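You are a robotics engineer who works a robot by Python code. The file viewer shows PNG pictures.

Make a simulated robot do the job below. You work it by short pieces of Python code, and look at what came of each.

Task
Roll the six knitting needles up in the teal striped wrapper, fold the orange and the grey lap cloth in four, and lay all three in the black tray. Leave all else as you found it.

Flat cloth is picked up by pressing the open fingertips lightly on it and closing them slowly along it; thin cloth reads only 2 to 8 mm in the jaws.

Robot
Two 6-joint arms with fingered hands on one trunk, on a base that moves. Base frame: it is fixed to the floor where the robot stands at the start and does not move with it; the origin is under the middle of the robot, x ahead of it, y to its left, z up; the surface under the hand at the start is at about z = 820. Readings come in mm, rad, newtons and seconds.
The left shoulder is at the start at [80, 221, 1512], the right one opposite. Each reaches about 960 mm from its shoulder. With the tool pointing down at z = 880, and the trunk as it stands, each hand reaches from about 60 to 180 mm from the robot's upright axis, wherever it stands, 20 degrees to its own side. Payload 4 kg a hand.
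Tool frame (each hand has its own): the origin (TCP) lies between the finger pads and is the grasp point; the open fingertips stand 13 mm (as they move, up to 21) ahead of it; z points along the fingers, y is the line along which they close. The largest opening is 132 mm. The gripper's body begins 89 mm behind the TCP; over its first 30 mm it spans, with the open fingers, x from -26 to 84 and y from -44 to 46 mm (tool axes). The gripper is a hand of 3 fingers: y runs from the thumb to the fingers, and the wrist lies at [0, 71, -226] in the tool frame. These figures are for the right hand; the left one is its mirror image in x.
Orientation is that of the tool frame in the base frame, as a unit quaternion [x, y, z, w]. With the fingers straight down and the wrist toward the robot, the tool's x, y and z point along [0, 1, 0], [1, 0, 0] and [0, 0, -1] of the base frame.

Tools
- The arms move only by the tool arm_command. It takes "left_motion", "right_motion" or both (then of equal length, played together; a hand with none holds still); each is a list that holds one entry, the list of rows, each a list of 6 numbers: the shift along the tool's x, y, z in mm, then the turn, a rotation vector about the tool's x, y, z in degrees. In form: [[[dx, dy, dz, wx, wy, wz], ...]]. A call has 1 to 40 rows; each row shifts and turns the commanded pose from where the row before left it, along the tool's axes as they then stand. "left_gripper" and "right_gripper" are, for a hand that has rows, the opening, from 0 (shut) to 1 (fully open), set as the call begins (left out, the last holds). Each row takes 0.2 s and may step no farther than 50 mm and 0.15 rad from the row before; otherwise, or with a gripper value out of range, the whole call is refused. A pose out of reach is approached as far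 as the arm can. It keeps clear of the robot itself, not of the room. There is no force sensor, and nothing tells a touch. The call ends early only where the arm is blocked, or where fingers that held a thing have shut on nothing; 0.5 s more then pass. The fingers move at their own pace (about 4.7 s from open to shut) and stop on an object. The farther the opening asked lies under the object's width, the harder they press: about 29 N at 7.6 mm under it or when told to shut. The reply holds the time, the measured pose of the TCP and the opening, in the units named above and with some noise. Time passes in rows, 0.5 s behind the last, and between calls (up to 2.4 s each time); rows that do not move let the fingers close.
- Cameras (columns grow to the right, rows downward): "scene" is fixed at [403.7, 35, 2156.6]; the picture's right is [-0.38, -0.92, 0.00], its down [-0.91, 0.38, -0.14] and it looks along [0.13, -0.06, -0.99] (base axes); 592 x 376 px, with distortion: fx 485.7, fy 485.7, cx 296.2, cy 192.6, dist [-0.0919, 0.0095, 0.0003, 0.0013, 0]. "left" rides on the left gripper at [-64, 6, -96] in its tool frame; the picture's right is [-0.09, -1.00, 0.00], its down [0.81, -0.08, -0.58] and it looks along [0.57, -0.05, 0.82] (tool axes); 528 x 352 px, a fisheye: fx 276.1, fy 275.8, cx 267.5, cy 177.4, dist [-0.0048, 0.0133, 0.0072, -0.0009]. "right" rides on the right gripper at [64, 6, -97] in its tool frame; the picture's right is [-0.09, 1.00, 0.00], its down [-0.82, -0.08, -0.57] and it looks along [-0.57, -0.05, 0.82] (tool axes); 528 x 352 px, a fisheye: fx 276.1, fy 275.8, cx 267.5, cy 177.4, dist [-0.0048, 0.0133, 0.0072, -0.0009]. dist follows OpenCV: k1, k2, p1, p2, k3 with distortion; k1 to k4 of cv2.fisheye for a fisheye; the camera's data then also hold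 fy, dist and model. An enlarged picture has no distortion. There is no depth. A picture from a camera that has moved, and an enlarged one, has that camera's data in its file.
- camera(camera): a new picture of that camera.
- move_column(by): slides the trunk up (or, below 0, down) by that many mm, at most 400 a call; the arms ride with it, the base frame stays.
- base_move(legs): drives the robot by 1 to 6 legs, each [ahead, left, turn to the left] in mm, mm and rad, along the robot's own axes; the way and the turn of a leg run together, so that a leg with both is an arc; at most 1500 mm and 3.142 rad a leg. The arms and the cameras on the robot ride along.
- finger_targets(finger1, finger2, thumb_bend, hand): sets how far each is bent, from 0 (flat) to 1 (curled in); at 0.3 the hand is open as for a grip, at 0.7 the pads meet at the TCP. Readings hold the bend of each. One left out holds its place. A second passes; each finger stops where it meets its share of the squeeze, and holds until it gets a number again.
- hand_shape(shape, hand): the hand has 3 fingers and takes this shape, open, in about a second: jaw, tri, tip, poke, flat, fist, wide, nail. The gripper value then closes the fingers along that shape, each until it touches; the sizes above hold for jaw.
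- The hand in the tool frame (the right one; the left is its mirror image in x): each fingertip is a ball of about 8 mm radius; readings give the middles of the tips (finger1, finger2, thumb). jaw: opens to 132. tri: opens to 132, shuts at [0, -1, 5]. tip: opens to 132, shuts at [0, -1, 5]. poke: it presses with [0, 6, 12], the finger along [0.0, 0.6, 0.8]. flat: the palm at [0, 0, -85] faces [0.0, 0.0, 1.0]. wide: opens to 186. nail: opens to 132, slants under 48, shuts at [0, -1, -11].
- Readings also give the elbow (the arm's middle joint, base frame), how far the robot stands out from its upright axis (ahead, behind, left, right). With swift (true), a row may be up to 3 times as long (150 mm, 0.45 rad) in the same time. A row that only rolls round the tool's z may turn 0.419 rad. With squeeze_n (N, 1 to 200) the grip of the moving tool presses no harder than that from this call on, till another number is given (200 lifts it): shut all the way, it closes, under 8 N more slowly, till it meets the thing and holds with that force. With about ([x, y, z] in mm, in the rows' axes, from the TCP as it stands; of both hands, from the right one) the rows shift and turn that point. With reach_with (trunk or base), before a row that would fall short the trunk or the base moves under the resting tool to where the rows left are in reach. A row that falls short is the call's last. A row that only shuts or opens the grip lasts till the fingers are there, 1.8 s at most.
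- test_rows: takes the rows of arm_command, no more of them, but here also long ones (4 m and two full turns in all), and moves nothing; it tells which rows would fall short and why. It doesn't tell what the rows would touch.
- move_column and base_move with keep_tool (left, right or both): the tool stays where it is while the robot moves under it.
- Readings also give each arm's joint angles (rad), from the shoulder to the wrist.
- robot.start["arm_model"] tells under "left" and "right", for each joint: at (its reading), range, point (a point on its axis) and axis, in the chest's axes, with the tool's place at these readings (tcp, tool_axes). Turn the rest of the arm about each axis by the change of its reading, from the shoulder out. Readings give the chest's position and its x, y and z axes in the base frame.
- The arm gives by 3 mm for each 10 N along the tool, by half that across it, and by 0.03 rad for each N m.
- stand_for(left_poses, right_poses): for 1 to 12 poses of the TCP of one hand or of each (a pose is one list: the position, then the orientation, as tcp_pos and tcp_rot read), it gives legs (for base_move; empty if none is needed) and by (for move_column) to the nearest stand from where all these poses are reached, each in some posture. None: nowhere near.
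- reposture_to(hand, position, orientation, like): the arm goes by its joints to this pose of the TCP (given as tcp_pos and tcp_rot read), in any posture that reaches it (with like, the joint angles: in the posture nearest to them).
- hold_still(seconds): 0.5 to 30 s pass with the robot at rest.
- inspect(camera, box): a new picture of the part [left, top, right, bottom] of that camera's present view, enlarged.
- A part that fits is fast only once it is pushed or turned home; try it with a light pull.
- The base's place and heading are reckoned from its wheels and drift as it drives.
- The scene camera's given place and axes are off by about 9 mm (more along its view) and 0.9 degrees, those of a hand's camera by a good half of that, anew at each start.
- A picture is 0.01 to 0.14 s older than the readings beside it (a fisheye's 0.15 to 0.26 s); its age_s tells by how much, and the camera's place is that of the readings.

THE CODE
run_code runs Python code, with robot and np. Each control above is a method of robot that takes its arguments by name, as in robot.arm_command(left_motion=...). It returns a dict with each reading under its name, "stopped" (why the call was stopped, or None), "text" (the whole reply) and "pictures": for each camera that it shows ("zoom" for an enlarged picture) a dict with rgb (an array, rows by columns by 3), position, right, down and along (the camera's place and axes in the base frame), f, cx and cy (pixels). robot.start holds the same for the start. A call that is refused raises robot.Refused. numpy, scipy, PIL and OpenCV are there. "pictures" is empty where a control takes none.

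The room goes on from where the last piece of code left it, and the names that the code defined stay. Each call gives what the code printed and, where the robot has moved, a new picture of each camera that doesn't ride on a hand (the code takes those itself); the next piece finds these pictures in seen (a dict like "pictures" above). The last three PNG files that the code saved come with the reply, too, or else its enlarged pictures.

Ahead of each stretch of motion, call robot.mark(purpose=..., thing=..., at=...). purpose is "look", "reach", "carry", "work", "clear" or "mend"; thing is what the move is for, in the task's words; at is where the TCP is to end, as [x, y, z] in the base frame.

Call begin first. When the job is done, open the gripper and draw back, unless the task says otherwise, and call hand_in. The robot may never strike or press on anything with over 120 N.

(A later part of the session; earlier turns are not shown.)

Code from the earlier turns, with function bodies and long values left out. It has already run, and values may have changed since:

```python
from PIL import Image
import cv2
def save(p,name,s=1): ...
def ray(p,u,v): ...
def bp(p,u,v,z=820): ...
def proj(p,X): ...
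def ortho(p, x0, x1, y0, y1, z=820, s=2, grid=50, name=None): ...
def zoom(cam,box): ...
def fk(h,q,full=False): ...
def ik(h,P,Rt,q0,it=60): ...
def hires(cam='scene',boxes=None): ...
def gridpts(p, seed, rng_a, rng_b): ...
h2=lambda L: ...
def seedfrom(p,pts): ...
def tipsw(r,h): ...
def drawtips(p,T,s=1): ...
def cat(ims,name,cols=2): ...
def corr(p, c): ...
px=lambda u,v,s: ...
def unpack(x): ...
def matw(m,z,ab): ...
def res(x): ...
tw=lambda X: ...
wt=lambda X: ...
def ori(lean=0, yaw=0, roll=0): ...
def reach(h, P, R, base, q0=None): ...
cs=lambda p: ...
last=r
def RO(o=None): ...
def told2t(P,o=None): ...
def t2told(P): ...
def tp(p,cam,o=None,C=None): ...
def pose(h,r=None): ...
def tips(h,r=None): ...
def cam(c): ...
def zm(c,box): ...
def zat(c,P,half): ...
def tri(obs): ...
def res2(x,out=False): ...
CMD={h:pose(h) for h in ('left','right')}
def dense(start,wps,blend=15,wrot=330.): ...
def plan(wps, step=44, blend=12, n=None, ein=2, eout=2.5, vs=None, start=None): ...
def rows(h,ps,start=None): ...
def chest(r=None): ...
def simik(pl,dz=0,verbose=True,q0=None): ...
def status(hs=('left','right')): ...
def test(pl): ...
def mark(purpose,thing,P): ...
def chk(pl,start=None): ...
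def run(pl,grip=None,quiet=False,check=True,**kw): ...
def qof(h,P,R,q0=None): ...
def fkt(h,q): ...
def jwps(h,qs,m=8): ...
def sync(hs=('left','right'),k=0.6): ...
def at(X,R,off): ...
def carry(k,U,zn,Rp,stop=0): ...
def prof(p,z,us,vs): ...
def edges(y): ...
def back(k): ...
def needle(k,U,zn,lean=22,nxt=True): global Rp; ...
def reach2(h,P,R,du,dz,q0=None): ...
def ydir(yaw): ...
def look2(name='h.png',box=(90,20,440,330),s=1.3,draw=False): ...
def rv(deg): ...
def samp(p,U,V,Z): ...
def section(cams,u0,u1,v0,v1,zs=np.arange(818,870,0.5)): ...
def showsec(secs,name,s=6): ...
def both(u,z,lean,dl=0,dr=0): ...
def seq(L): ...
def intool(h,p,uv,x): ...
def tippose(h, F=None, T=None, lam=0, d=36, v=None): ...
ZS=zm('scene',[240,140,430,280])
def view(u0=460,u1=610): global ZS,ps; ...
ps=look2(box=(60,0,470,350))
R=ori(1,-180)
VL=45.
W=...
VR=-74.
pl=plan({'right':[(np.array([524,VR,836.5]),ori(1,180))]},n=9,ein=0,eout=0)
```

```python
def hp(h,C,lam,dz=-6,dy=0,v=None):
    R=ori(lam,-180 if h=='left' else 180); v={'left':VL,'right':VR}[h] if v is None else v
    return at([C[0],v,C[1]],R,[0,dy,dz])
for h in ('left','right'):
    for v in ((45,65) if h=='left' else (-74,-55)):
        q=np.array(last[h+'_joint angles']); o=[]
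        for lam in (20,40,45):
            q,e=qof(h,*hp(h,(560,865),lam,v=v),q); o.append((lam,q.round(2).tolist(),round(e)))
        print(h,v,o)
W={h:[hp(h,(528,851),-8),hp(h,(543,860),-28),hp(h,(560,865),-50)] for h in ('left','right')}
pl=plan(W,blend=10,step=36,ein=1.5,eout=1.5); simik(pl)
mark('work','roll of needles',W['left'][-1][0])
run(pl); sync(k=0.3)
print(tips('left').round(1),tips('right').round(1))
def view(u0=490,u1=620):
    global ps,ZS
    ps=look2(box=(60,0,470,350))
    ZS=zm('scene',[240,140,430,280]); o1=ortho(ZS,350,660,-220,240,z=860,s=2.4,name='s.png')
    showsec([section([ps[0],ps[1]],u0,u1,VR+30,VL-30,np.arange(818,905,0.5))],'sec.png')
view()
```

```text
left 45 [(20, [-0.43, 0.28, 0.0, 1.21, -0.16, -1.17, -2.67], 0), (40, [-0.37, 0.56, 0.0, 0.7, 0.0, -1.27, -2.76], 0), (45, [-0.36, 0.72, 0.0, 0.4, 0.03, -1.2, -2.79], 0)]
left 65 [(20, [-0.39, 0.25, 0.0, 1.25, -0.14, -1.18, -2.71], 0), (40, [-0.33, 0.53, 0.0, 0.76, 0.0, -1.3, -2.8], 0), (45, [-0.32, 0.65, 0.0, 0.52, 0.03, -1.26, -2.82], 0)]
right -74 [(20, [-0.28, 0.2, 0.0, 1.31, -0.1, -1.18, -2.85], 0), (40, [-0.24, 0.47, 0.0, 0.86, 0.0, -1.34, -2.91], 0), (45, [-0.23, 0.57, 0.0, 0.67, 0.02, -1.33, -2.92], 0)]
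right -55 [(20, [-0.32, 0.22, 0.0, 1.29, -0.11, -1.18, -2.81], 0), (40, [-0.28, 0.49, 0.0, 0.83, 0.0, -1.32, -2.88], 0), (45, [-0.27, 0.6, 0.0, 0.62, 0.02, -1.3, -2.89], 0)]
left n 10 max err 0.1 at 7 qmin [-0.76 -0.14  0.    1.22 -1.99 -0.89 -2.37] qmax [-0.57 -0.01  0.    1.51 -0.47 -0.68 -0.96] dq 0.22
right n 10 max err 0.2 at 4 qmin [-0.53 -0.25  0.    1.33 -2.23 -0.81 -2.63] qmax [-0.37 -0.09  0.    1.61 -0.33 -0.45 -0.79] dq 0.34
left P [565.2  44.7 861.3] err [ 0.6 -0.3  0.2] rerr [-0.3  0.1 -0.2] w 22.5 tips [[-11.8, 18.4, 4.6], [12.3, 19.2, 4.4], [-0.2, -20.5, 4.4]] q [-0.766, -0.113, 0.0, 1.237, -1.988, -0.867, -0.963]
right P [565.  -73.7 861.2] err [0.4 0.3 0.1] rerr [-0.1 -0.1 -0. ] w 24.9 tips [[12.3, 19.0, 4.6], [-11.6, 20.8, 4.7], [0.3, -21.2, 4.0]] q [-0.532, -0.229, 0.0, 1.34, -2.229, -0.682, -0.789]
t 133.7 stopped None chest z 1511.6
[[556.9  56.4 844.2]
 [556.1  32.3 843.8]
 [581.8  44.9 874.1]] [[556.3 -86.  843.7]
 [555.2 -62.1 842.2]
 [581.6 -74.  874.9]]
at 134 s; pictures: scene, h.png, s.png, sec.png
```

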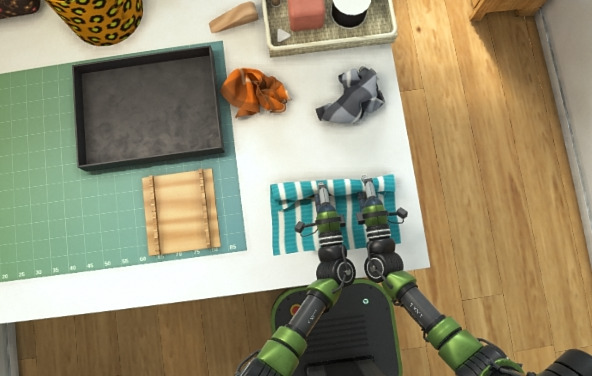

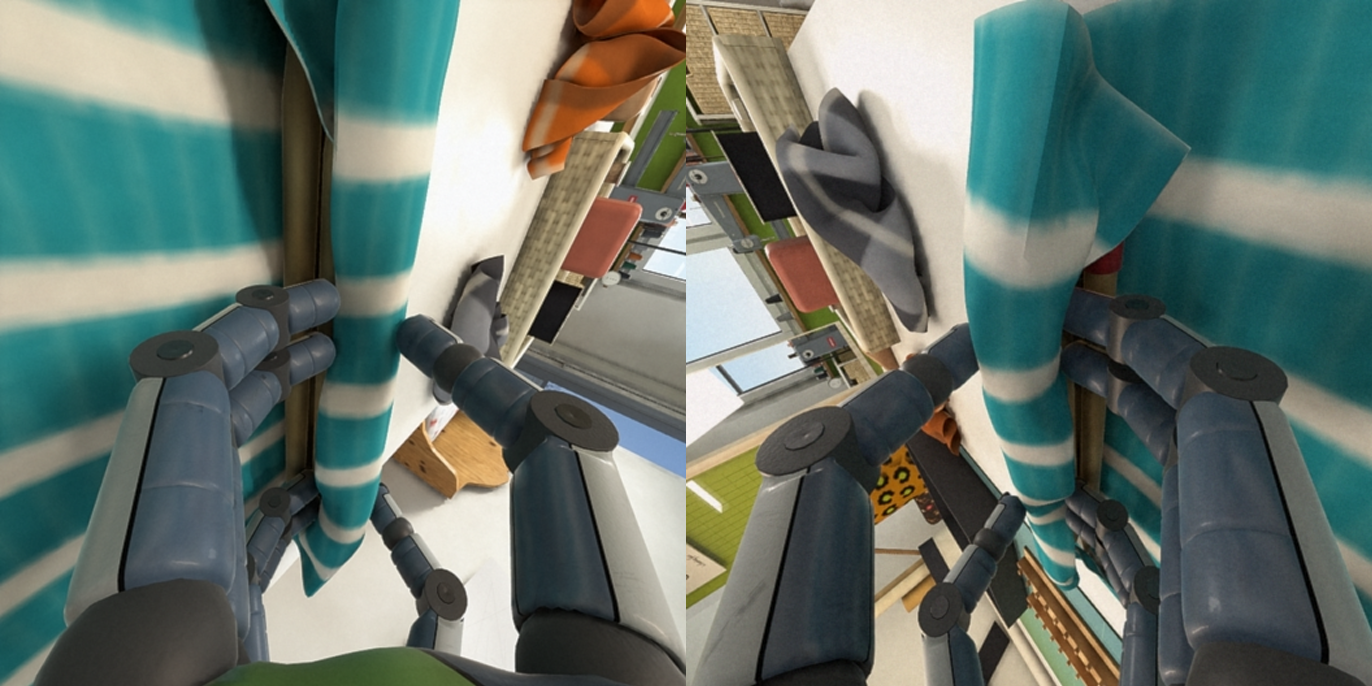

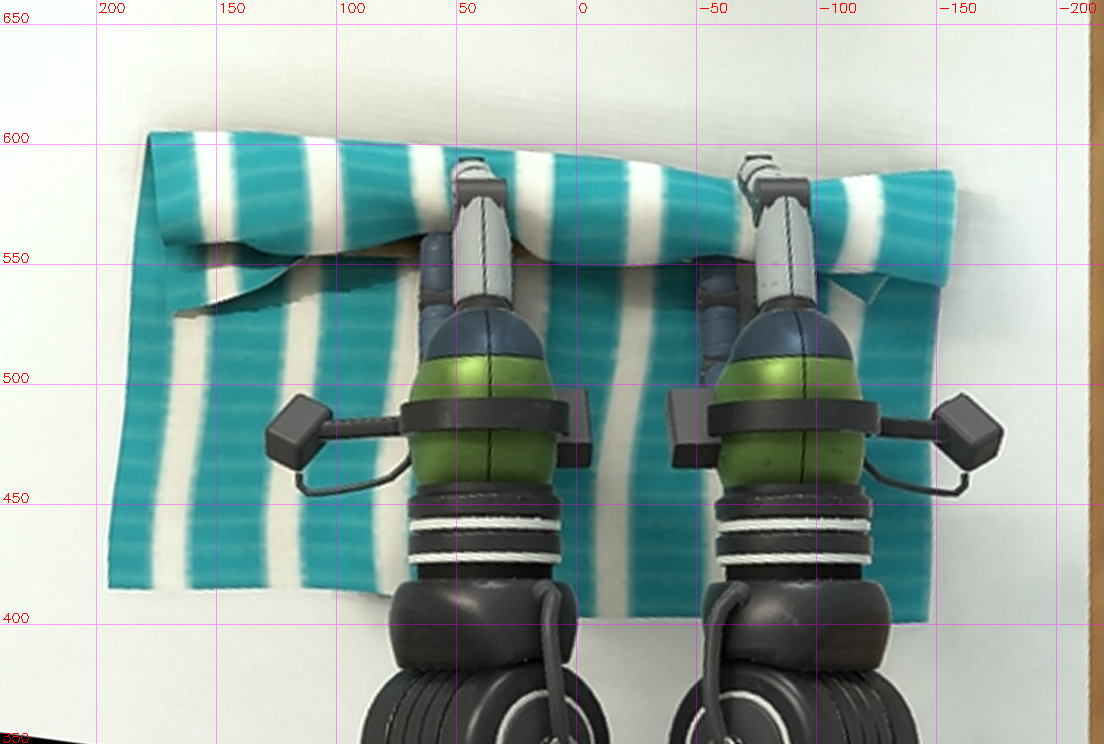

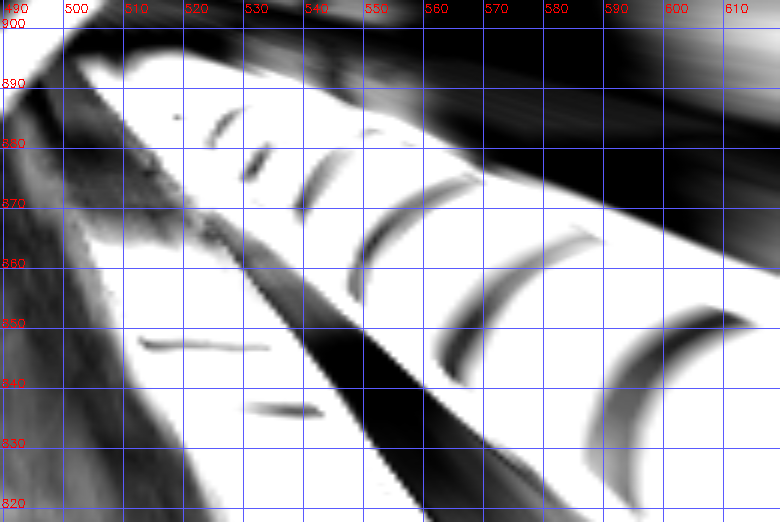

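```python
a=zm('left',[170,0,370,200]); b=zm('right',[170,0,370,200]); c_=zm('left',[170,140,370,340]); d_=zm('right',[170,140,370,340])
def br(p,g=0.65): return (255*(np.array(p['rgb'])/255.)**g).astype(np.uint8)
cat([cv2.resize(br(x),None,fx=1.4,fy=1.4,interpolation=cv2.INTER_CUBIC) for x in (a,b)],'h1.png')
cat([cv2.resize(br(x),None,fx=1.4,fy=1.4,interpolation=cv2.INTER_CUBIC) for x in (c_,d_)],'h2.png')
ZS=zm('scene',[260,160,410,256]); Image.fromarray(cv2.resize(br(ZS,0.8),None,fx=2.4,fy=2.4,interpolation=cv2.INTER_CUBIC)).save('s.png')
print(a['position'],b['position'])
```

```text
[481.737 106.927 913.859] [ 488.013 -137.275  914.152]
at 134 s; pictures: h1.png, h2.png, s.png
```

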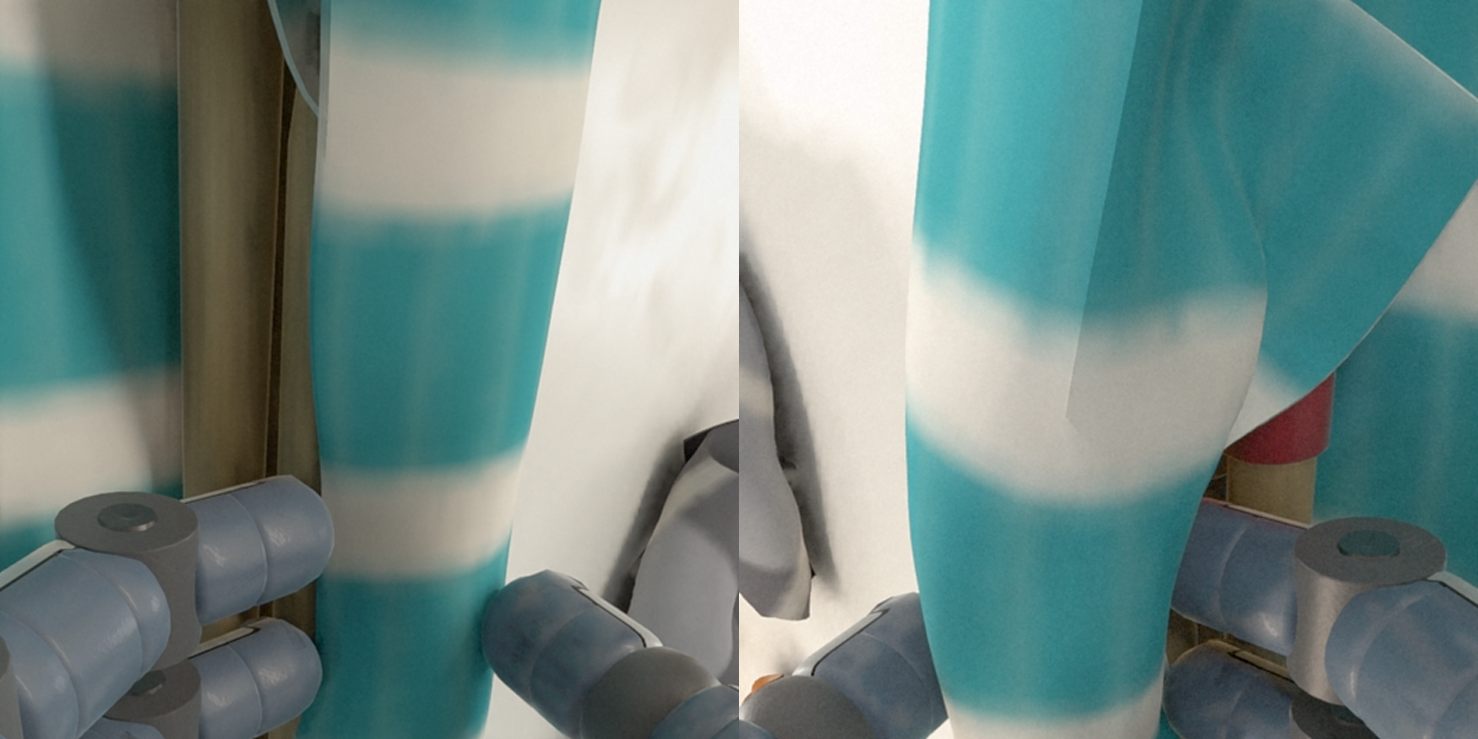

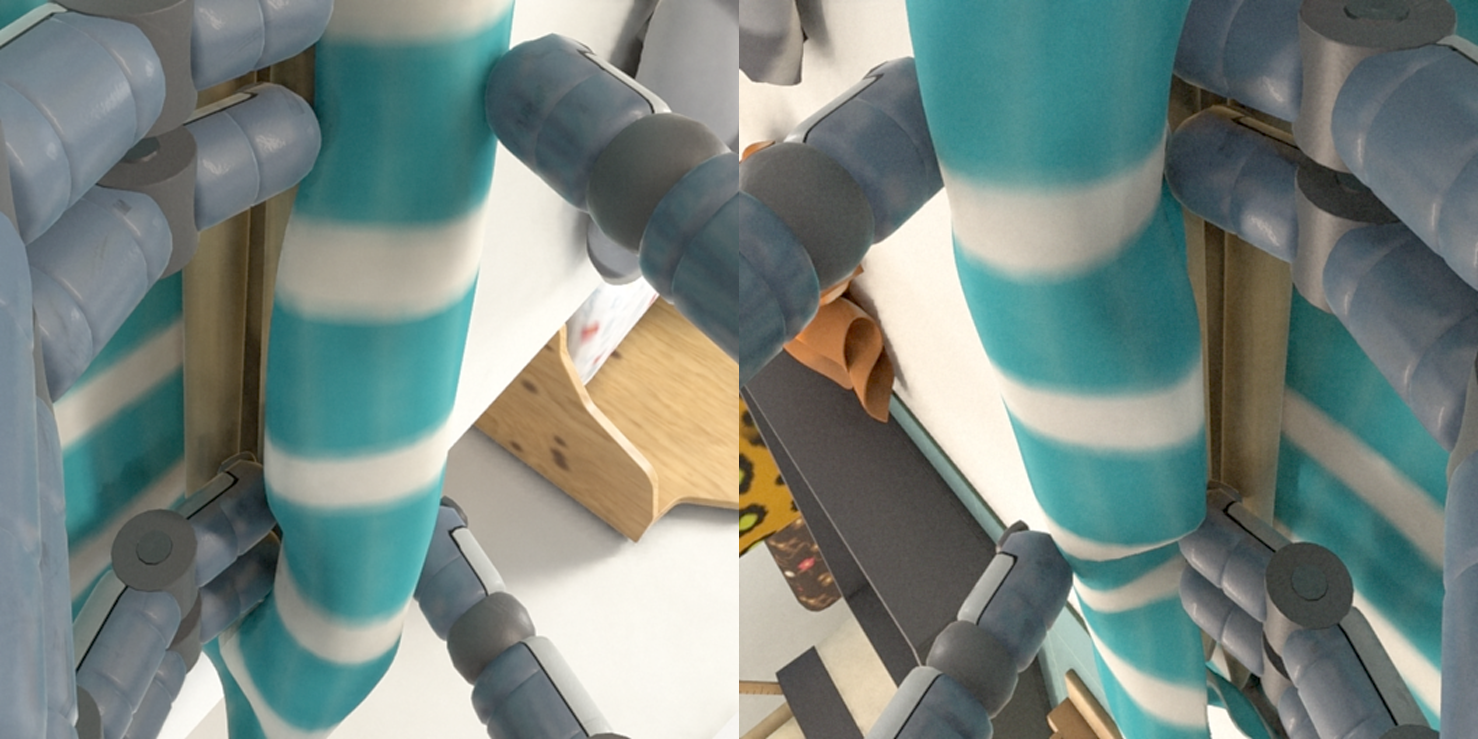

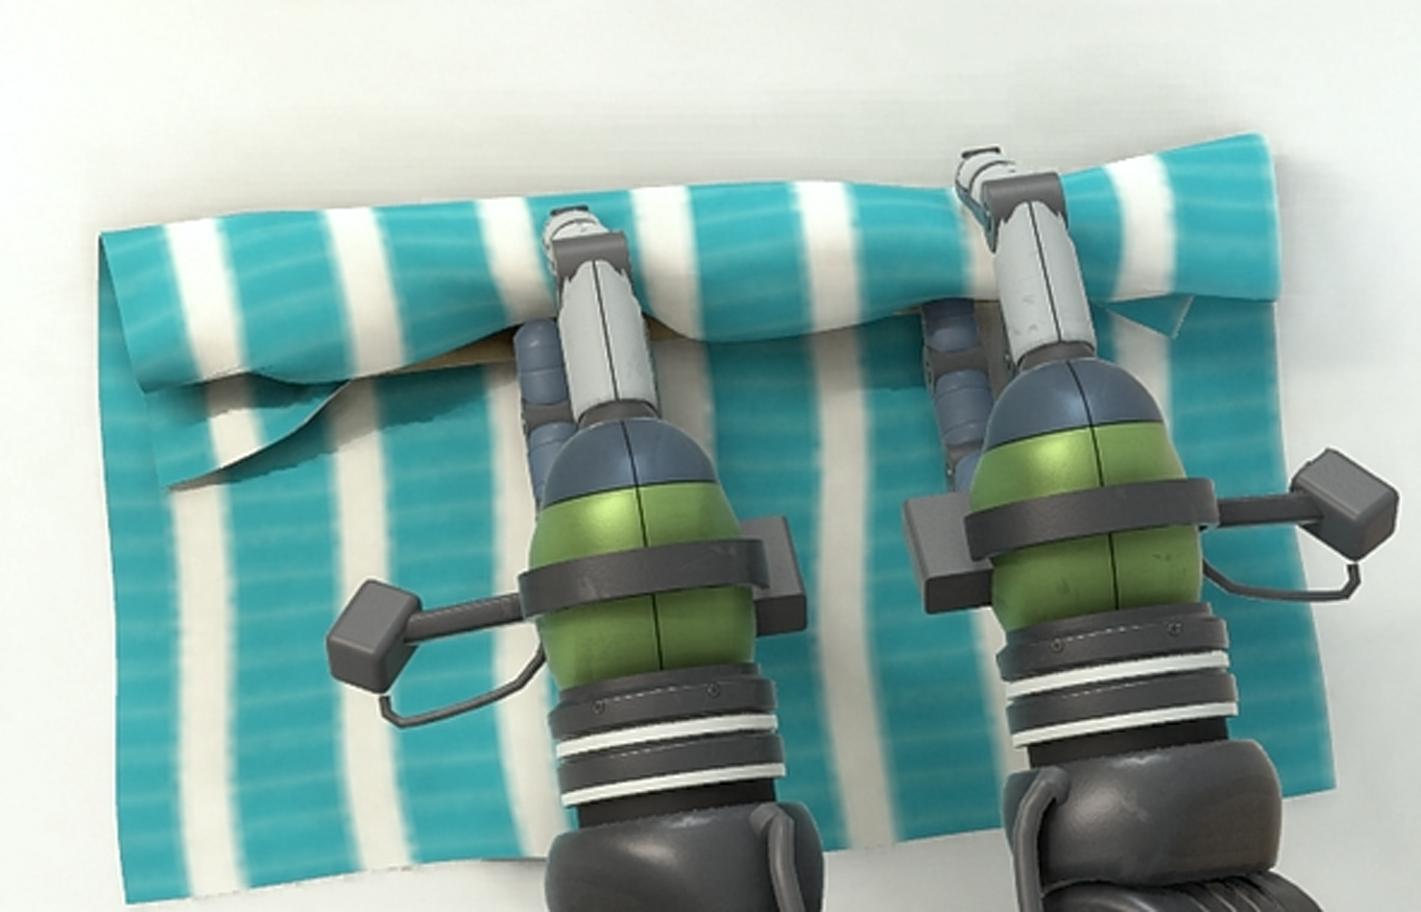

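```python
for p,pts in ((a,[(182,100),(280,100),(182,400),(275,400)]),(c_,[(186,400),(245,400)]),(d_,[(1284-739,400),(1222-739,400),(1290-739,300)]),(b,[(1315-739,490),(1228-739,480)])):
    print([bp(p,*px(*q,1.4),829).round(1) for q in pts])
```

```text
[array([552.5, 103.3, 829. ]), array([567.5, 104.1, 829. ]), array([551.4,  70.8, 829. ]), array([568.6,  67.8, 829. ])]
[array([550. , -35.8, 829. ]), array([566.3, -51.1, 829. ])]
[array([553. ,   0.3, 829. ]), array([569.1,  15.3, 829. ]), array([552.8, -26.8, 829. ])]
[array([550.8, -91.5, 829. ]), array([566.2, -88.9, 829. ])]
at 134 s; pictures: none, as the robot has not moved
```

```python
dd={'left':39.3,'right':41}
W={h:[tippose(h,F=f,lam=-50,d=dd[h]) for f in [(546,842),(540,837),(541,832.8),(562,832.6)]] for h in ('left','right')}
pl=plan(W,blend=3,step=6,ein=1,eout=1); simik(pl)
mark('mend','loose needles in the wrapper',W['left'][-1][0])
run(pl)
print(tips('left').round(1),tips('right').round(1))
def view(z=855):
    global ps,ZS
    ps=[zm(h,[60,0,470,350]) for h in ('left','right')]; cat([cv2.resize(br(x,0.8),None,fx=1.35,fy=1.35,interpolation=cv2.INTER_CUBIC) for x in ps],'h.png')
    ZS=zm('scene',[245,140,425,275]); o1=ortho(ZS,320,660,-220,240,z=z,s=2.6,name='s.png')
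view()
```

```text
left n 9 max err 0.1 at 1 qmin [-0.8  -0.12  0.    1.15 -2.03 -0.91 -0.97] qmax [-0.75 -0.07  0.    1.23 -1.98 -0.87 -0.91] dq 0.02
right n 9 max err 0.1 at 6 qmin [-0.56 -0.24  0.    1.27 -2.28 -0.71 -0.79] qmax [-0.51 -0.19  0.    1.34 -2.22 -0.68 -0.74] dq 0.02
left P [570.7  44.4 851.2] err [-0.4 -0.6  0.5] rerr [ 0.1  0.3 -0.2] w 27.9 tips [[-11.8, 21.2, 5.0], [12.5, 21.4, 5.3], [0.3, -22.5, 3.8]] q [-0.754, -0.082, 0.0, 1.175, -2.018, -0.871, -0.93]
right P [571.3 -74.3 851.6] err [-0.3 -0.3  0.3] rerr [-0.  -0.2  0. ] w 24.9 tips [[12.3, 19.0, 4.6], [-11.9, 20.1, 4.5], [0.3, -21.2, 4.0]] q [-0.518, -0.201, 0.0, 1.281, -2.274, -0.691, -0.74]
t 136.3 stopped None chest z 1511.7
[[560.8  56.3 831.8]
 [560.8  32.  831.4]
 [588.1  44.  865.9]] [[562.6 -86.6 834.1]
 [561.8 -62.4 833.3]
 [587.9 -74.6 865.3]]
at 137 s; pictures: scene, h.png, s.png
```

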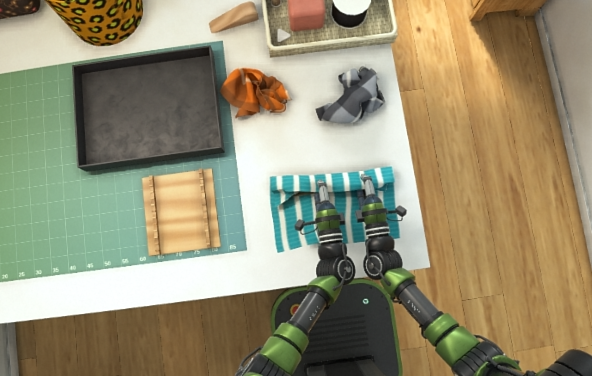

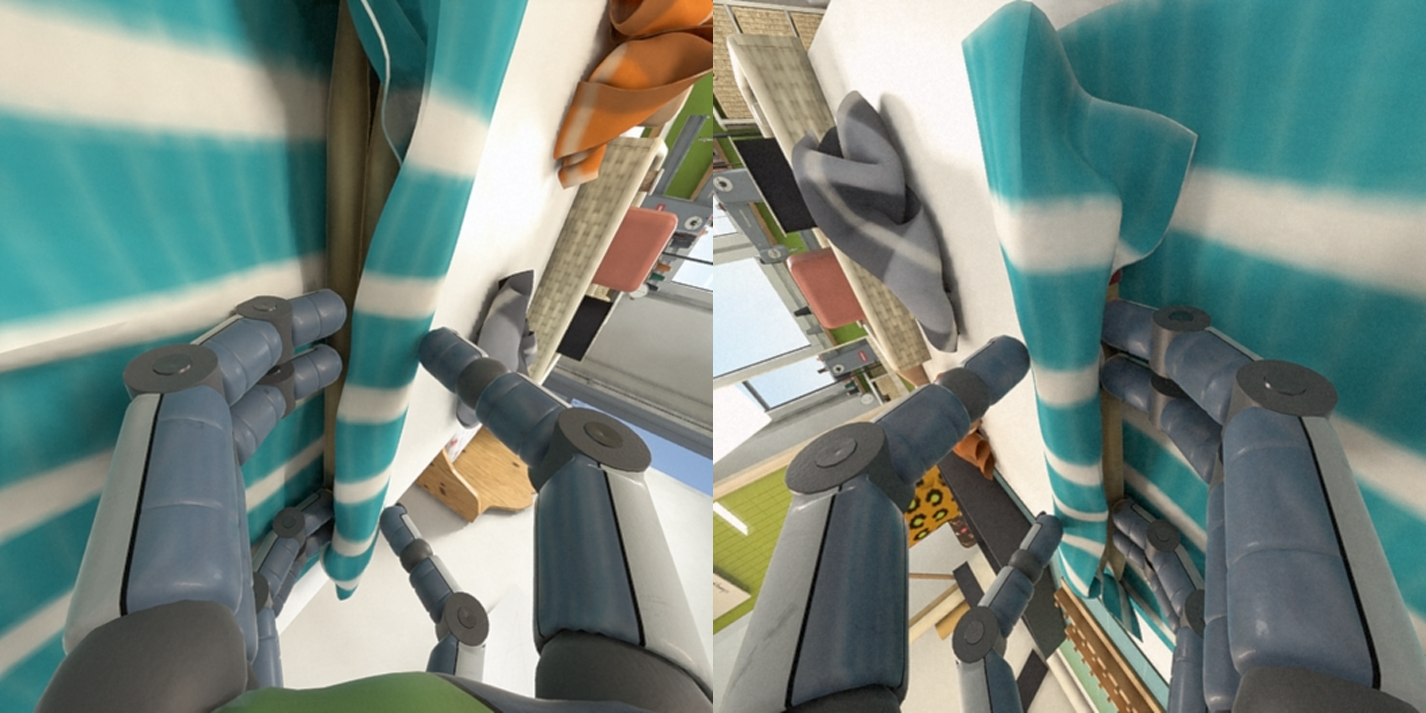

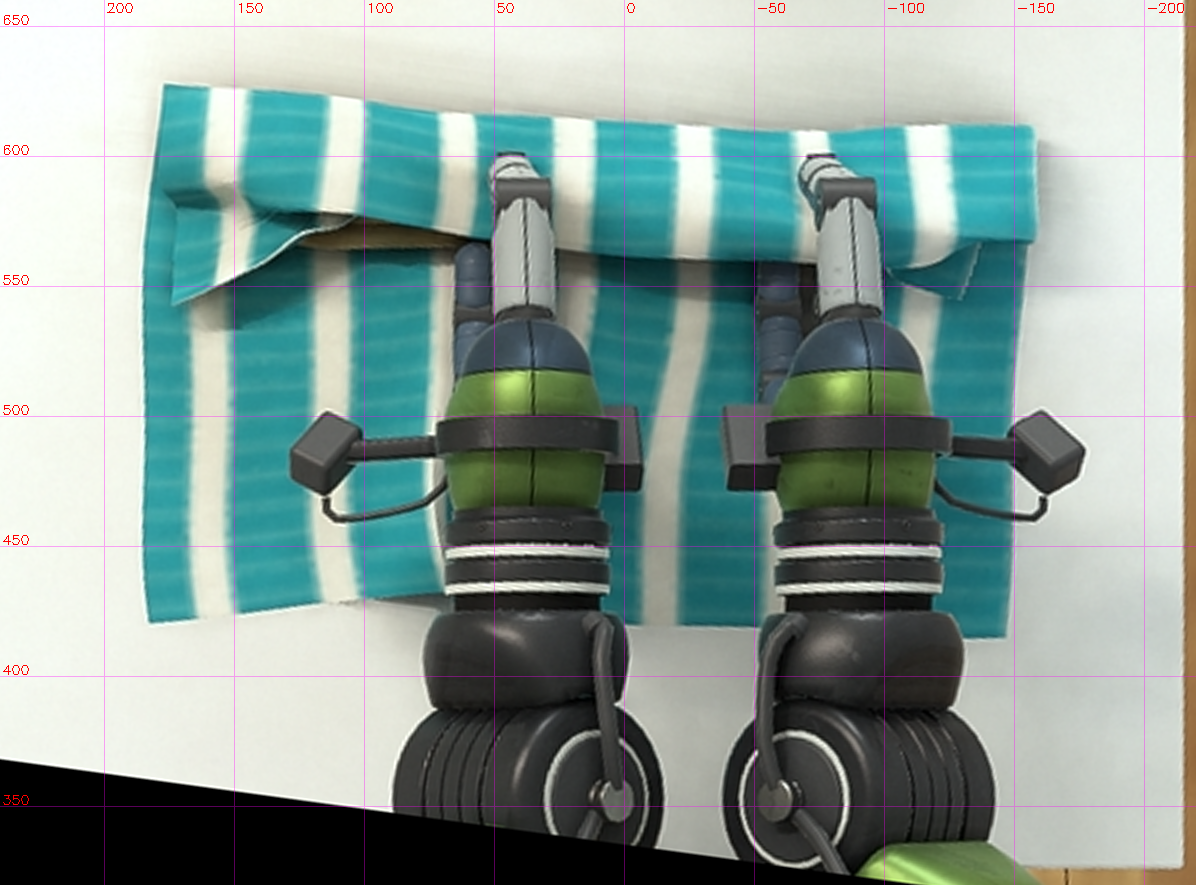

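```python
zs=np.arange(818,890,0.5)
showsec([section([ps[0],ps[1],ZS],530,640,-45,15,zs),section([ps[0],ZS],530,640,65,125,zs),section([ps[1],ZS],530,640,-150,-98,zs)],'sec.png',s=5)
a=zm('left',[200,0,400,200]); b=zm('right',[150,0,350,200])
cat([cv2.resize(br(x),None,fx=1.4,fy=1.4,interpolation=cv2.INTER_CUBIC) for x in (a,b)],'h1.png')
```

```text
at 137 s; pictures: sec.png, h1.png
```

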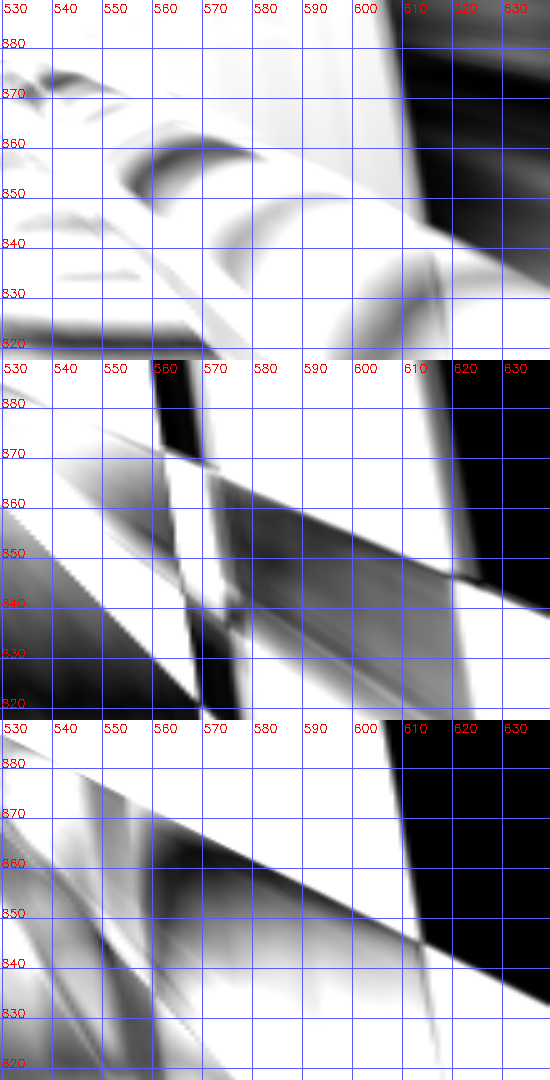

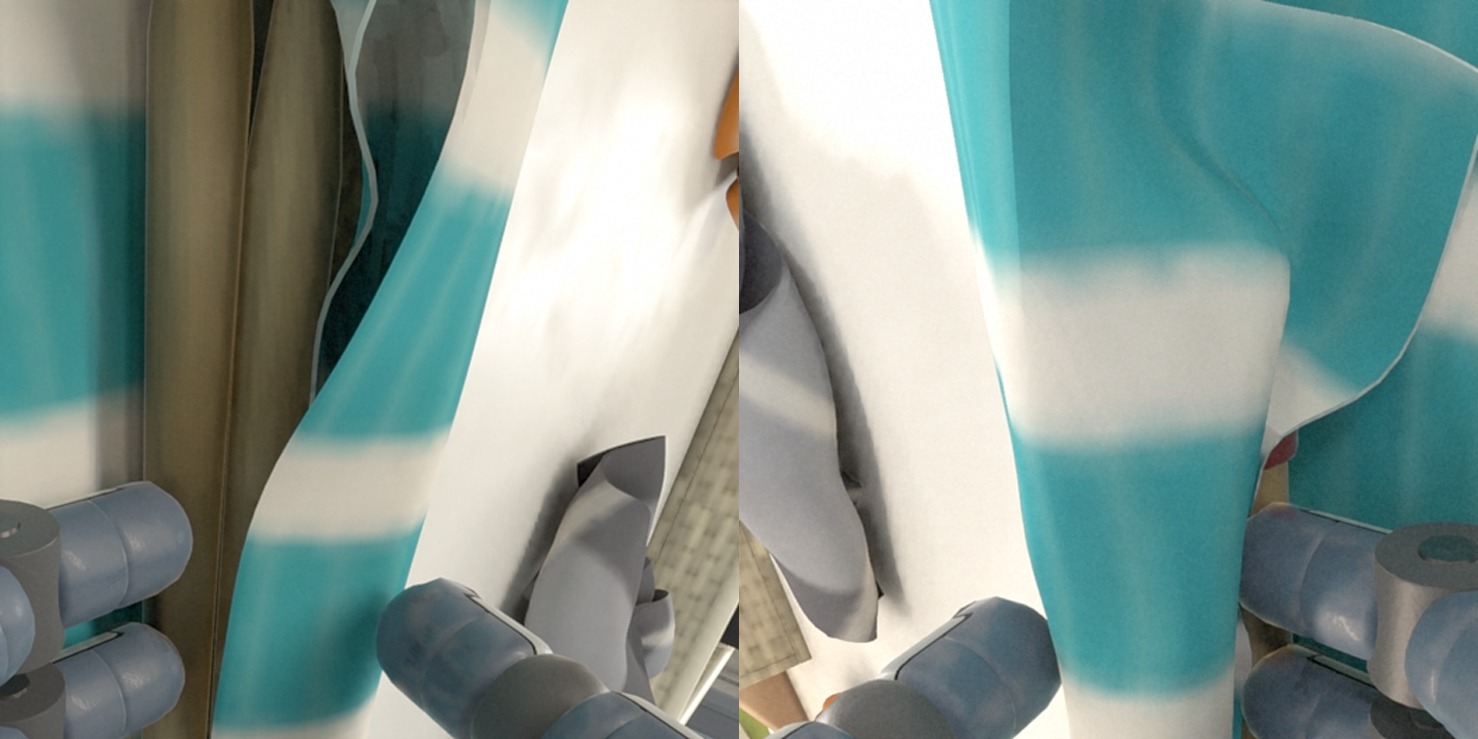

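```python
steps=[(588,865,-42,47),(587,862.5,-34,53),(584,859,-26,58.5),(578,855.5,-19,64),(570,853,-14,70),(561,851,-11,71.5),(552,850,-10,71.5),(544,849,-9,71.5),(539,849,-9,71.5)]
pl={h:[tippose(h,T=(u,z),lam=l,d=d) for u,z,l,d in steps] for h in ('left','right')}
simik(pl)
mark('work','roll of needles',pl['left'][-1][0])
run(pl,{'left':55,'right':55})
print(tips('left').round(1),tips('right').round(1))
view(845); showsec([section([ps[0],ps[1],ZS],490,630,-45,15,zs)],'sec.png',s=6)
```

```text
left n 9 max err 0.1 at 2 qmin [-0.72 -0.12  0.    1.29 -1.79 -0.84 -2.2 ] qmax [-0.62 -0.08  0.    1.57 -0.66 -0.66 -1.15] dq 0.32
right n 9 max err 0.1 at 6 qmin [-0.49 -0.22  0.    1.39 -1.99 -0.71 -2.47] qmax [-0.42 -0.18  0.    1.67 -0.49 -0.44 -1.02] dq 0.48
left P [503.5  44.8 847.1] err [ 0.4 -0.2 -0.1] rerr [-0.2  0.1 -0. ] w 54.6 tips [[-12.3, 36.2, 5.5], [12.2, 35.2, 4.8], [0.3, -36.3, 3.5]] q [-0.656, -0.126, 0.0, 1.585, -0.67, -0.846, -2.18]
right P [503.4 -74.5 847. ] err [ 0.3 -0.5 -0.2] rerr [ 0.1 -0.2 -0.1] w 55.8 tips [[11.8, 36.0, 5.3], [-12.2, 35.5, 4.8], [0.0, -37.5, 3.6]] q [-0.44, -0.23, 0.0, 1.681, -0.51, -0.705, -2.445]
t 139.7 stopped None chest z 1511.6
[[468.5  57.  836. ]
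 [469.4  32.5 837. ]
 [539.9  44.4 849.2]] [[468.7 -86.2 836. ]
 [469.1 -62.3 836.6]
 [541.  -74.6 849.4]]
at 140 s; pictures: scene, h.png, s.png, sec.png
```

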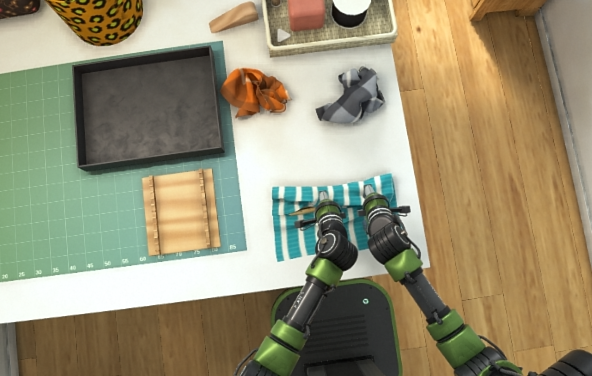

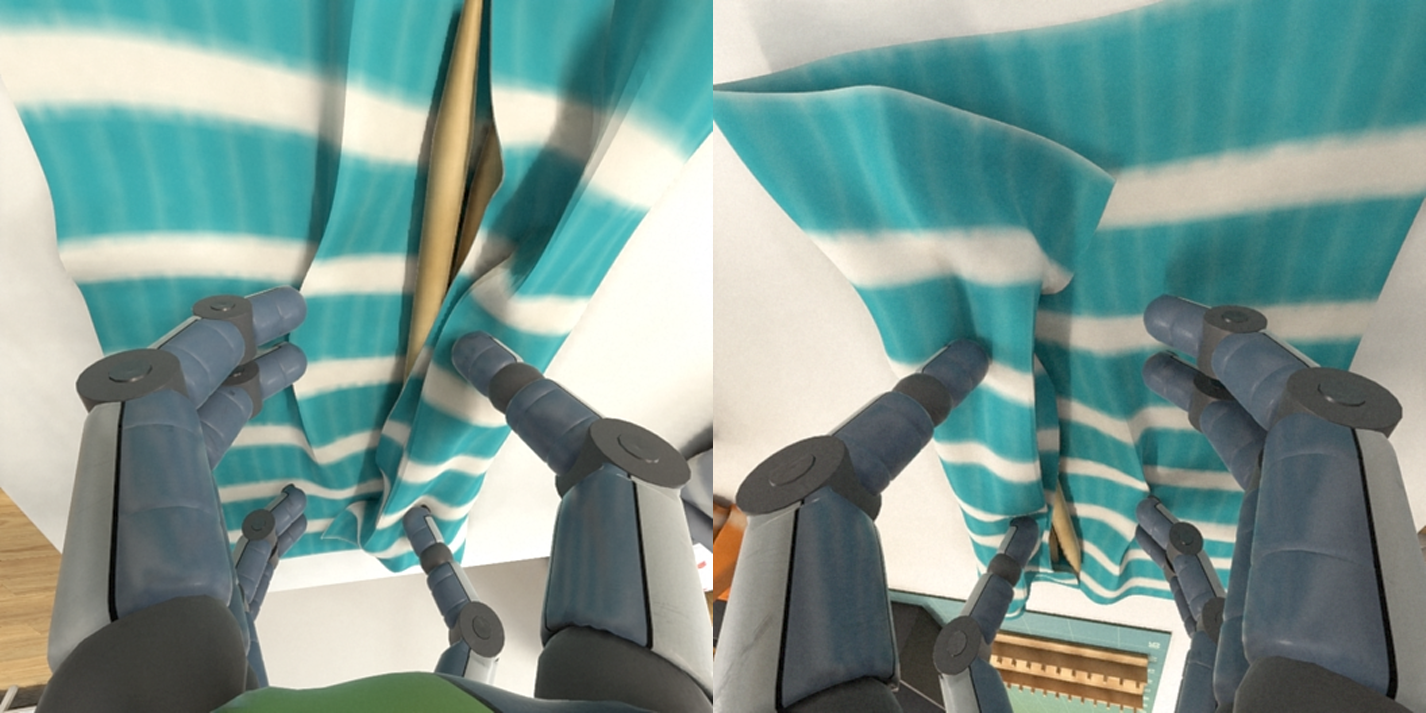

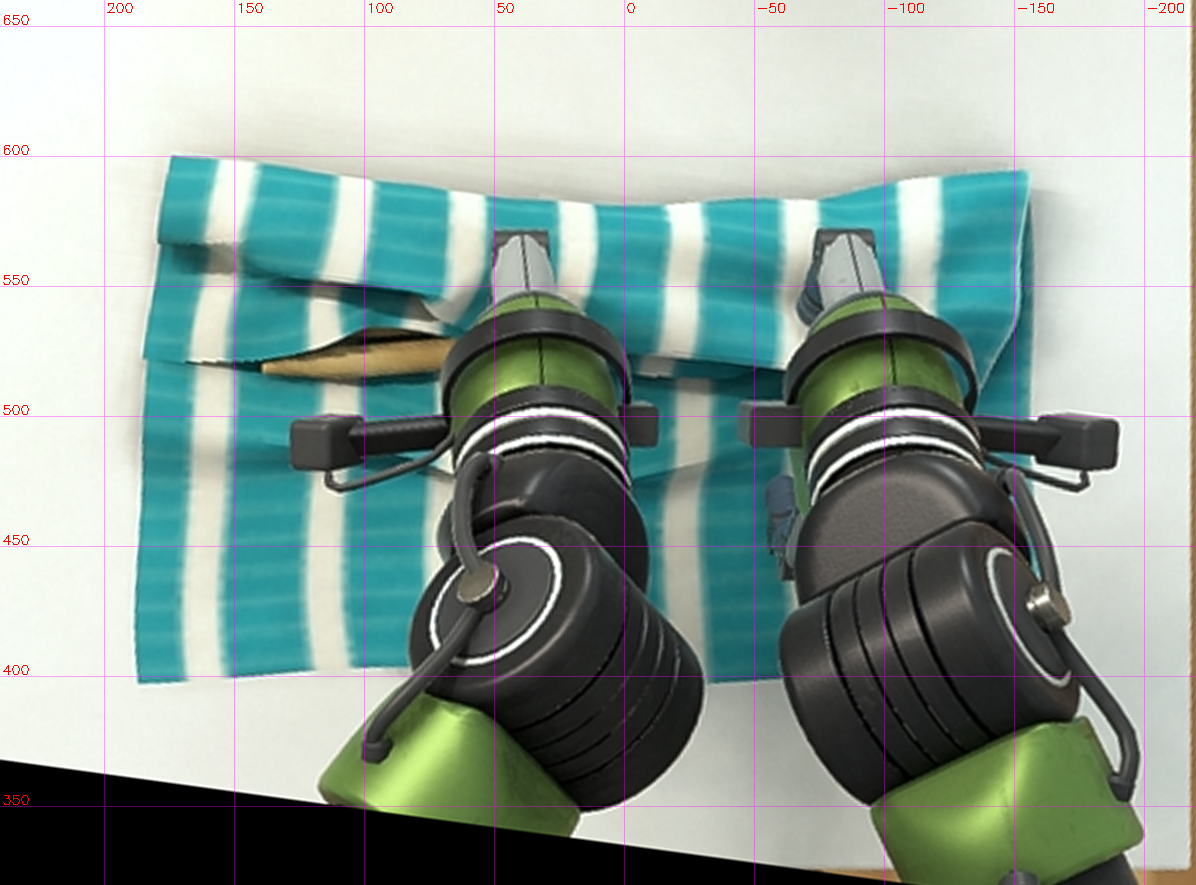

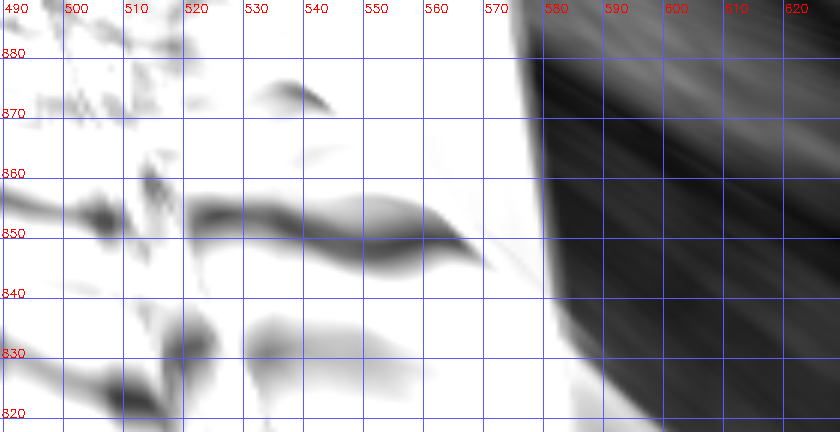

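```python
dL=106.5; dR=26.5
W={'left':[tippose('left',F=(474,858),lam=-12,d=80,v=42),tippose('left',F=(500,852),lam=-18,d=dL,v=16),tippose('left',F=(504,833.5),lam=-18,d=dL,v=14)],
   'right':[tippose('right',F=(455,856),lam=-14,d=60,v=-72),tippose('right',F=(420,848),lam=-28,d=dR,v=-38),tippose('right',F=(418,828.3),lam=-28,d=dR,v=-35)]}
pl=plan(W,blend=5,step=20,vs=[1,1,0.5]); simik(pl)
mark('mend','teal striped wrapper',W['left'][-1][0])
run(pl,{'left':90,'right':10})
print(tips('left').round(1),tips('right').round(1))
W={'left':[tippose('left',F=(535,833.5),lam=-18,d=dL,v=14)],'right':[tippose('right',F=(378,828.3),lam=-28,d=dR,v=-35)]}
pl=plan(W,n=9,ein=1,eout=1)
run(pl)
view(840)
```

```text
left n 10 max err 0.2 at 1 qmin [-0.69 -0.12  0.    1.44 -0.9  -0.85 -2.19] qmax [-0.65 -0.02  0.    1.62 -0.67 -0.76 -1.98] dq 0.04
right n 10 max err 0.1 at 7 qmin [-0.91 -0.41  0.    1.63 -1.34 -0.85 -2.43] qmax [-0.45 -0.23  0.    1.78 -0.52 -0.68 -1.47] dq 0.2
left P [553.4  13.5 855.1] err [ 0.2 -0.5  0.7] rerr [-0.1 -0.1  0.1] w 89.7 tips [[-11.7, 52.5, 4.9], [12.1, 53.2, 5.0], [0.0, -54.4, 4.0]] q [-0.695, -0.03, 0.0, 1.452, -0.909, -0.768, -1.97]
right P [427.3 -35.7 839.2] err [-0.2 -0.7  0.5] rerr [-0.   0.4  0.1] w 9.9 tips [[12.2, 13.3, 4.9], [-11.7, 13.1, 5.1], [-0.4, -13.8, 3.3]] q [-0.923, -0.4, 0.0, 1.646, -1.33, -0.855, -1.473]
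t 142.8 stopped None chest z 1511.7
[[505.   25.1 834.1]
 [504.4   1.3 833.9]
 [606.3  13.6 868.2]] [[417.8 -47.9 828.7]
 [418.  -24.  828.6]
 [441.1 -35.3 842.7]]
left P [584.3  13.7 855.2] err [ 0.1 -0.3  0.8] rerr [-0.2 -0.   0. ] w 90.0 tips [[-11.7, 52.5, 4.9], [12.4, 54.1, 5.1], [0.0, -54.4, 4.0]] q [-0.641, 0.037, 0.0, 1.379, -0.887, -0.723, -2.012]
right P [388.2 -35.6 838.9] err [ 0.7 -0.6  0.2] rerr [-0.1  0.3  0.1] w 9.0 tips [[12.0, 12.4, 4.6], [-12.2, 12.1, 4.5], [-0.4, -13.8, 3.3]] q [-1.098, -0.45, 0.0, 1.676, -1.318, -1.011, -1.398]
t 145.2 stopped None chest z 1511.7
at 146 s; pictures: scene, h.png, s.png
```

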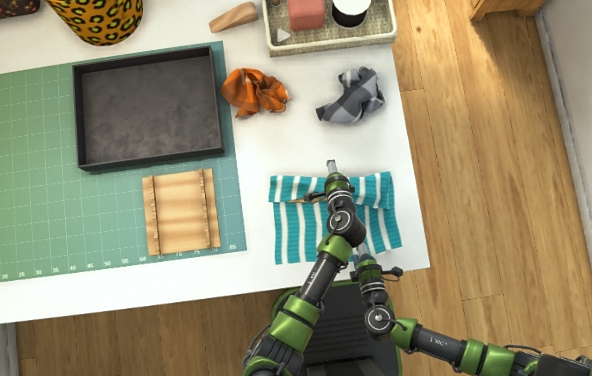

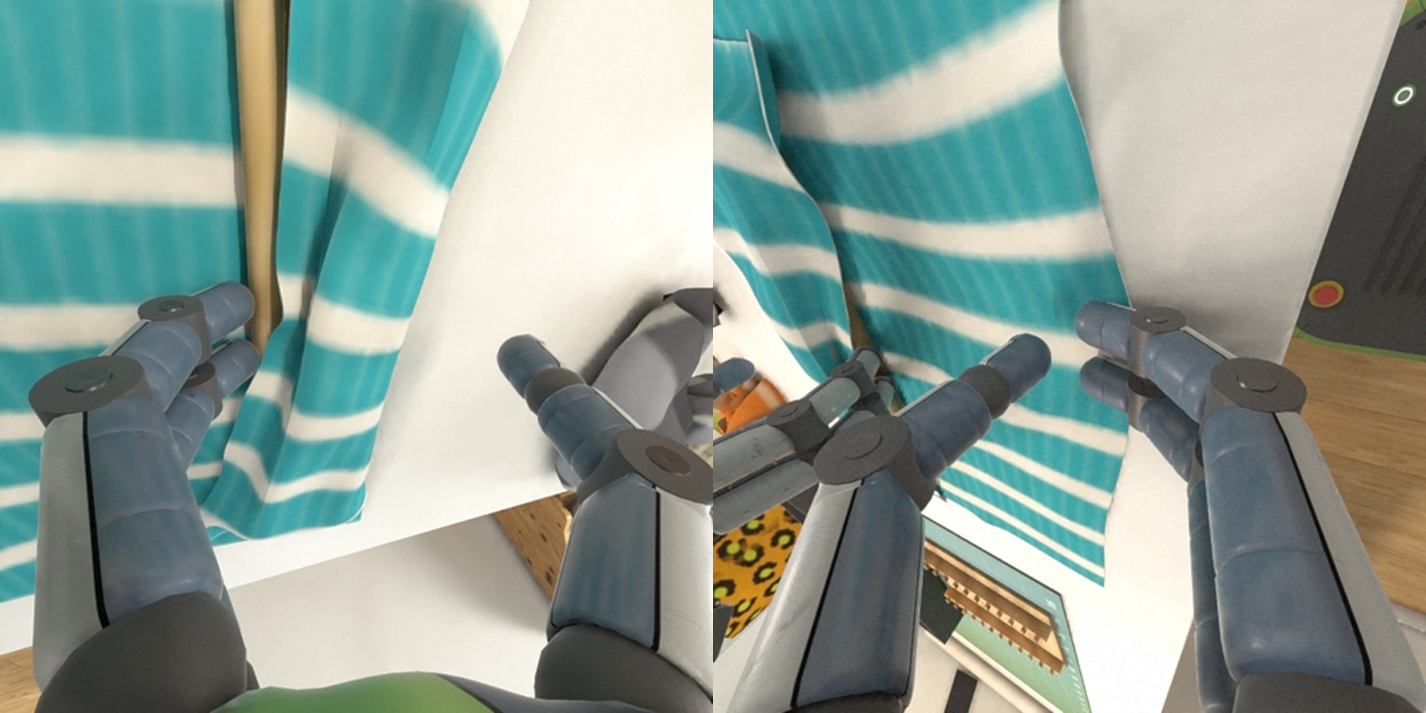

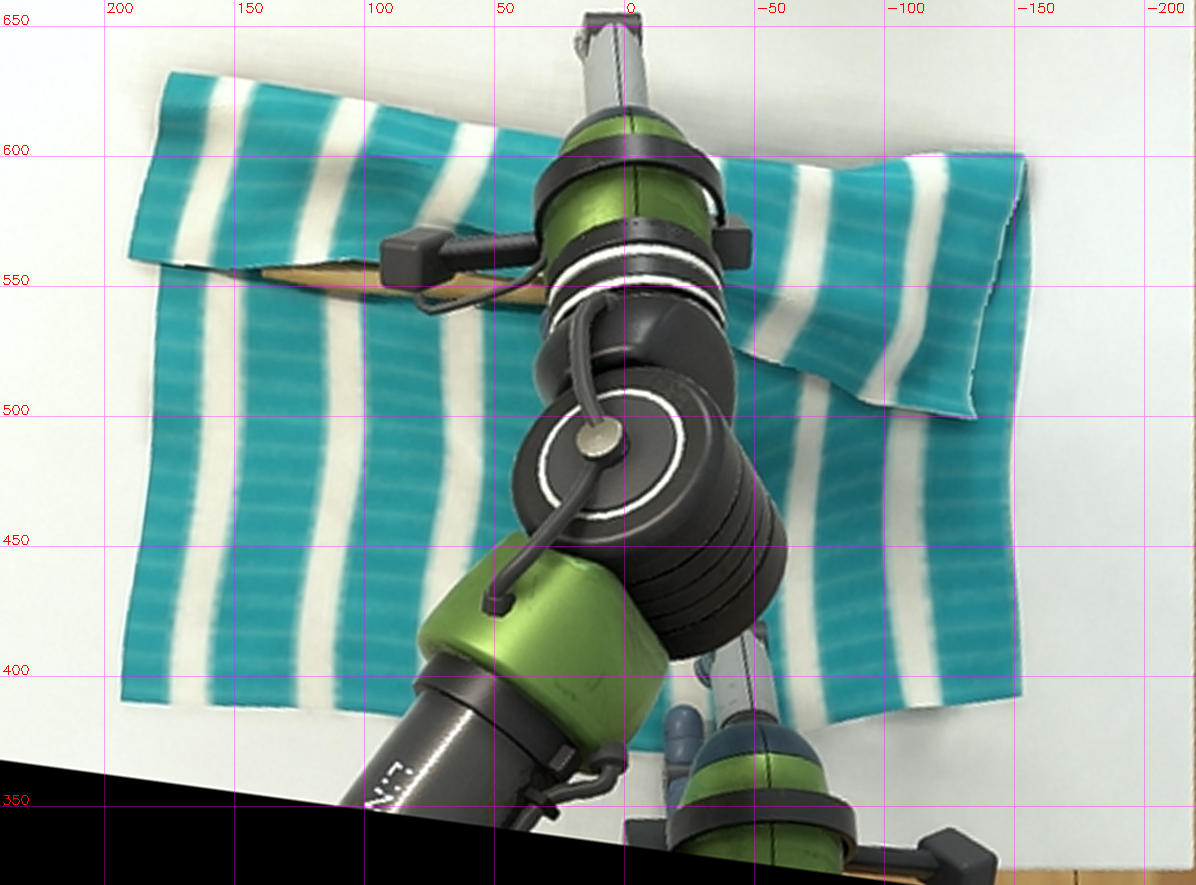

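```python
OP=56; d=OP+16.5
def corner_grip(F,yaw,z=833.8,d=72.5):  # F: middle between the two finger tips
    return np.r_[(np.r_[F,0]-ydir(yaw)*d/2)[:2],z],ori(0,yaw)
gL=corner_grip((399,156),-166); gR=corner_grip((401,-118),166)
PL,RL=CMD['left']; PR,RR=CMD['right']
W={'left':[(PL+[-14,3,18],ori(-16,-180)),((490,110,880),ori(-6,-172)),(gL[0]+[0,0,18],gL[1]),gL],
   'right':[(PR+[0,0,14],ori(-24,180)),((412,-85,872),ori(-9,173)),(gR[0]+[0,0,18],gR[1]),gR]}
pl=plan(W,blend=7,vs=[0.6,1,1,0.25],eout=1.5); simik(pl)
mark('reach','teal striped wrapper, near corners',gL[0])
run(pl,{'left':OP,'right':OP})
pa=look2('h0.png',box=(130,50,400,300))
def pinch(hs,shift,n=10,sq=25):
    pl=plan({h:[(CMD[h][0]+np.array(shift[h],float),CMD[h][1])] for h in hs},n=n,ein=0,eout=0)
    for h in pl: pl[h]+=[pl[h][-1]]*2
    run(pl,{h:0 for h in hs},squeeze_n=sq)
    for h in hs:
        t=np.array(last[h+'_fingertips']); print(h,'gaps',(t[:2,1]-t[2,1]).round(1))
pinch(('left','right'),{'left':-14*ydir(-166),'right':-14*ydir(166)})
ps=look2(box=(170,80,370,260))
```

```text
left n 9 max err 0.2 at 7 qmin [-0.64 -0.34  0.    1.39 -0.85 -0.96 -2.3 ] qmax [-0.4   0.04  0.    1.81 -0.5  -0.73 -2.05] dq 0.12
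right n 9 max err 0.2 at 7 qmin [-1.07 -0.46  0.    1.69 -1.29 -0.99 -2.37] qmax [-0.36 -0.33  0.    1.89 -0.47 -0.88 -1.44] dq 0.21
left P [433.8 164.5 835.1] err [-0.4 -0.3  1.3] rerr [ 0.2  0.  -0.1] w 55.5 tips [[-11.6, 36.0, 5.1], [11.8, 35.4, 5.4], [-0.3, -35.5, 4.1]] q [-0.412, -0.337, 0.0, 1.77, -0.524, -0.92, -2.265]
right P [ 435.9 -126.9  834.7] err [-0.3 -0.1  0.9] rerr [0.1 0.1 0.1] w 56.1 tips [[11.8, 36.5, 5.4], [-11.8, 35.5, 5.5], [0.4, -37.2, 4.0]] q [-0.36, -0.337, 0.0, 1.768, -0.482, -0.885, -2.346]
t 148.2 stopped None chest z 1511.8
left P [448.1 167.6 836. ] err [ 0.4 -0.6  2.2] rerr [ 0.1 -0.2  0. ] w 0.0 tips [[-10.9, 3.6, 6.2], [11.8, 3.3, 6.3], [-0.5, -8.5, 5.4]] q [-0.379, -0.309, 0.0, 1.751, -0.504, -0.911, -2.306]
right P [ 450.4 -129.7  835.7] err [0.7 0.4 1.9] rerr [ 0.2 -0.2 -0. ] w 0.0 tips [[12.0, 7.1, 6.6], [-11.7, 6.7, 6.5], [-0.3, -5.0, 4.8]] q [-0.328, -0.307, 0.0, 1.749, -0.459, -0.876, -2.384]
t 152.8 stopped None chest z 1511.6
left gaps [12.1 11.8]
right gaps [12.1 11.7]
at 153 s; pictures: scene, h0.png, h.png
```

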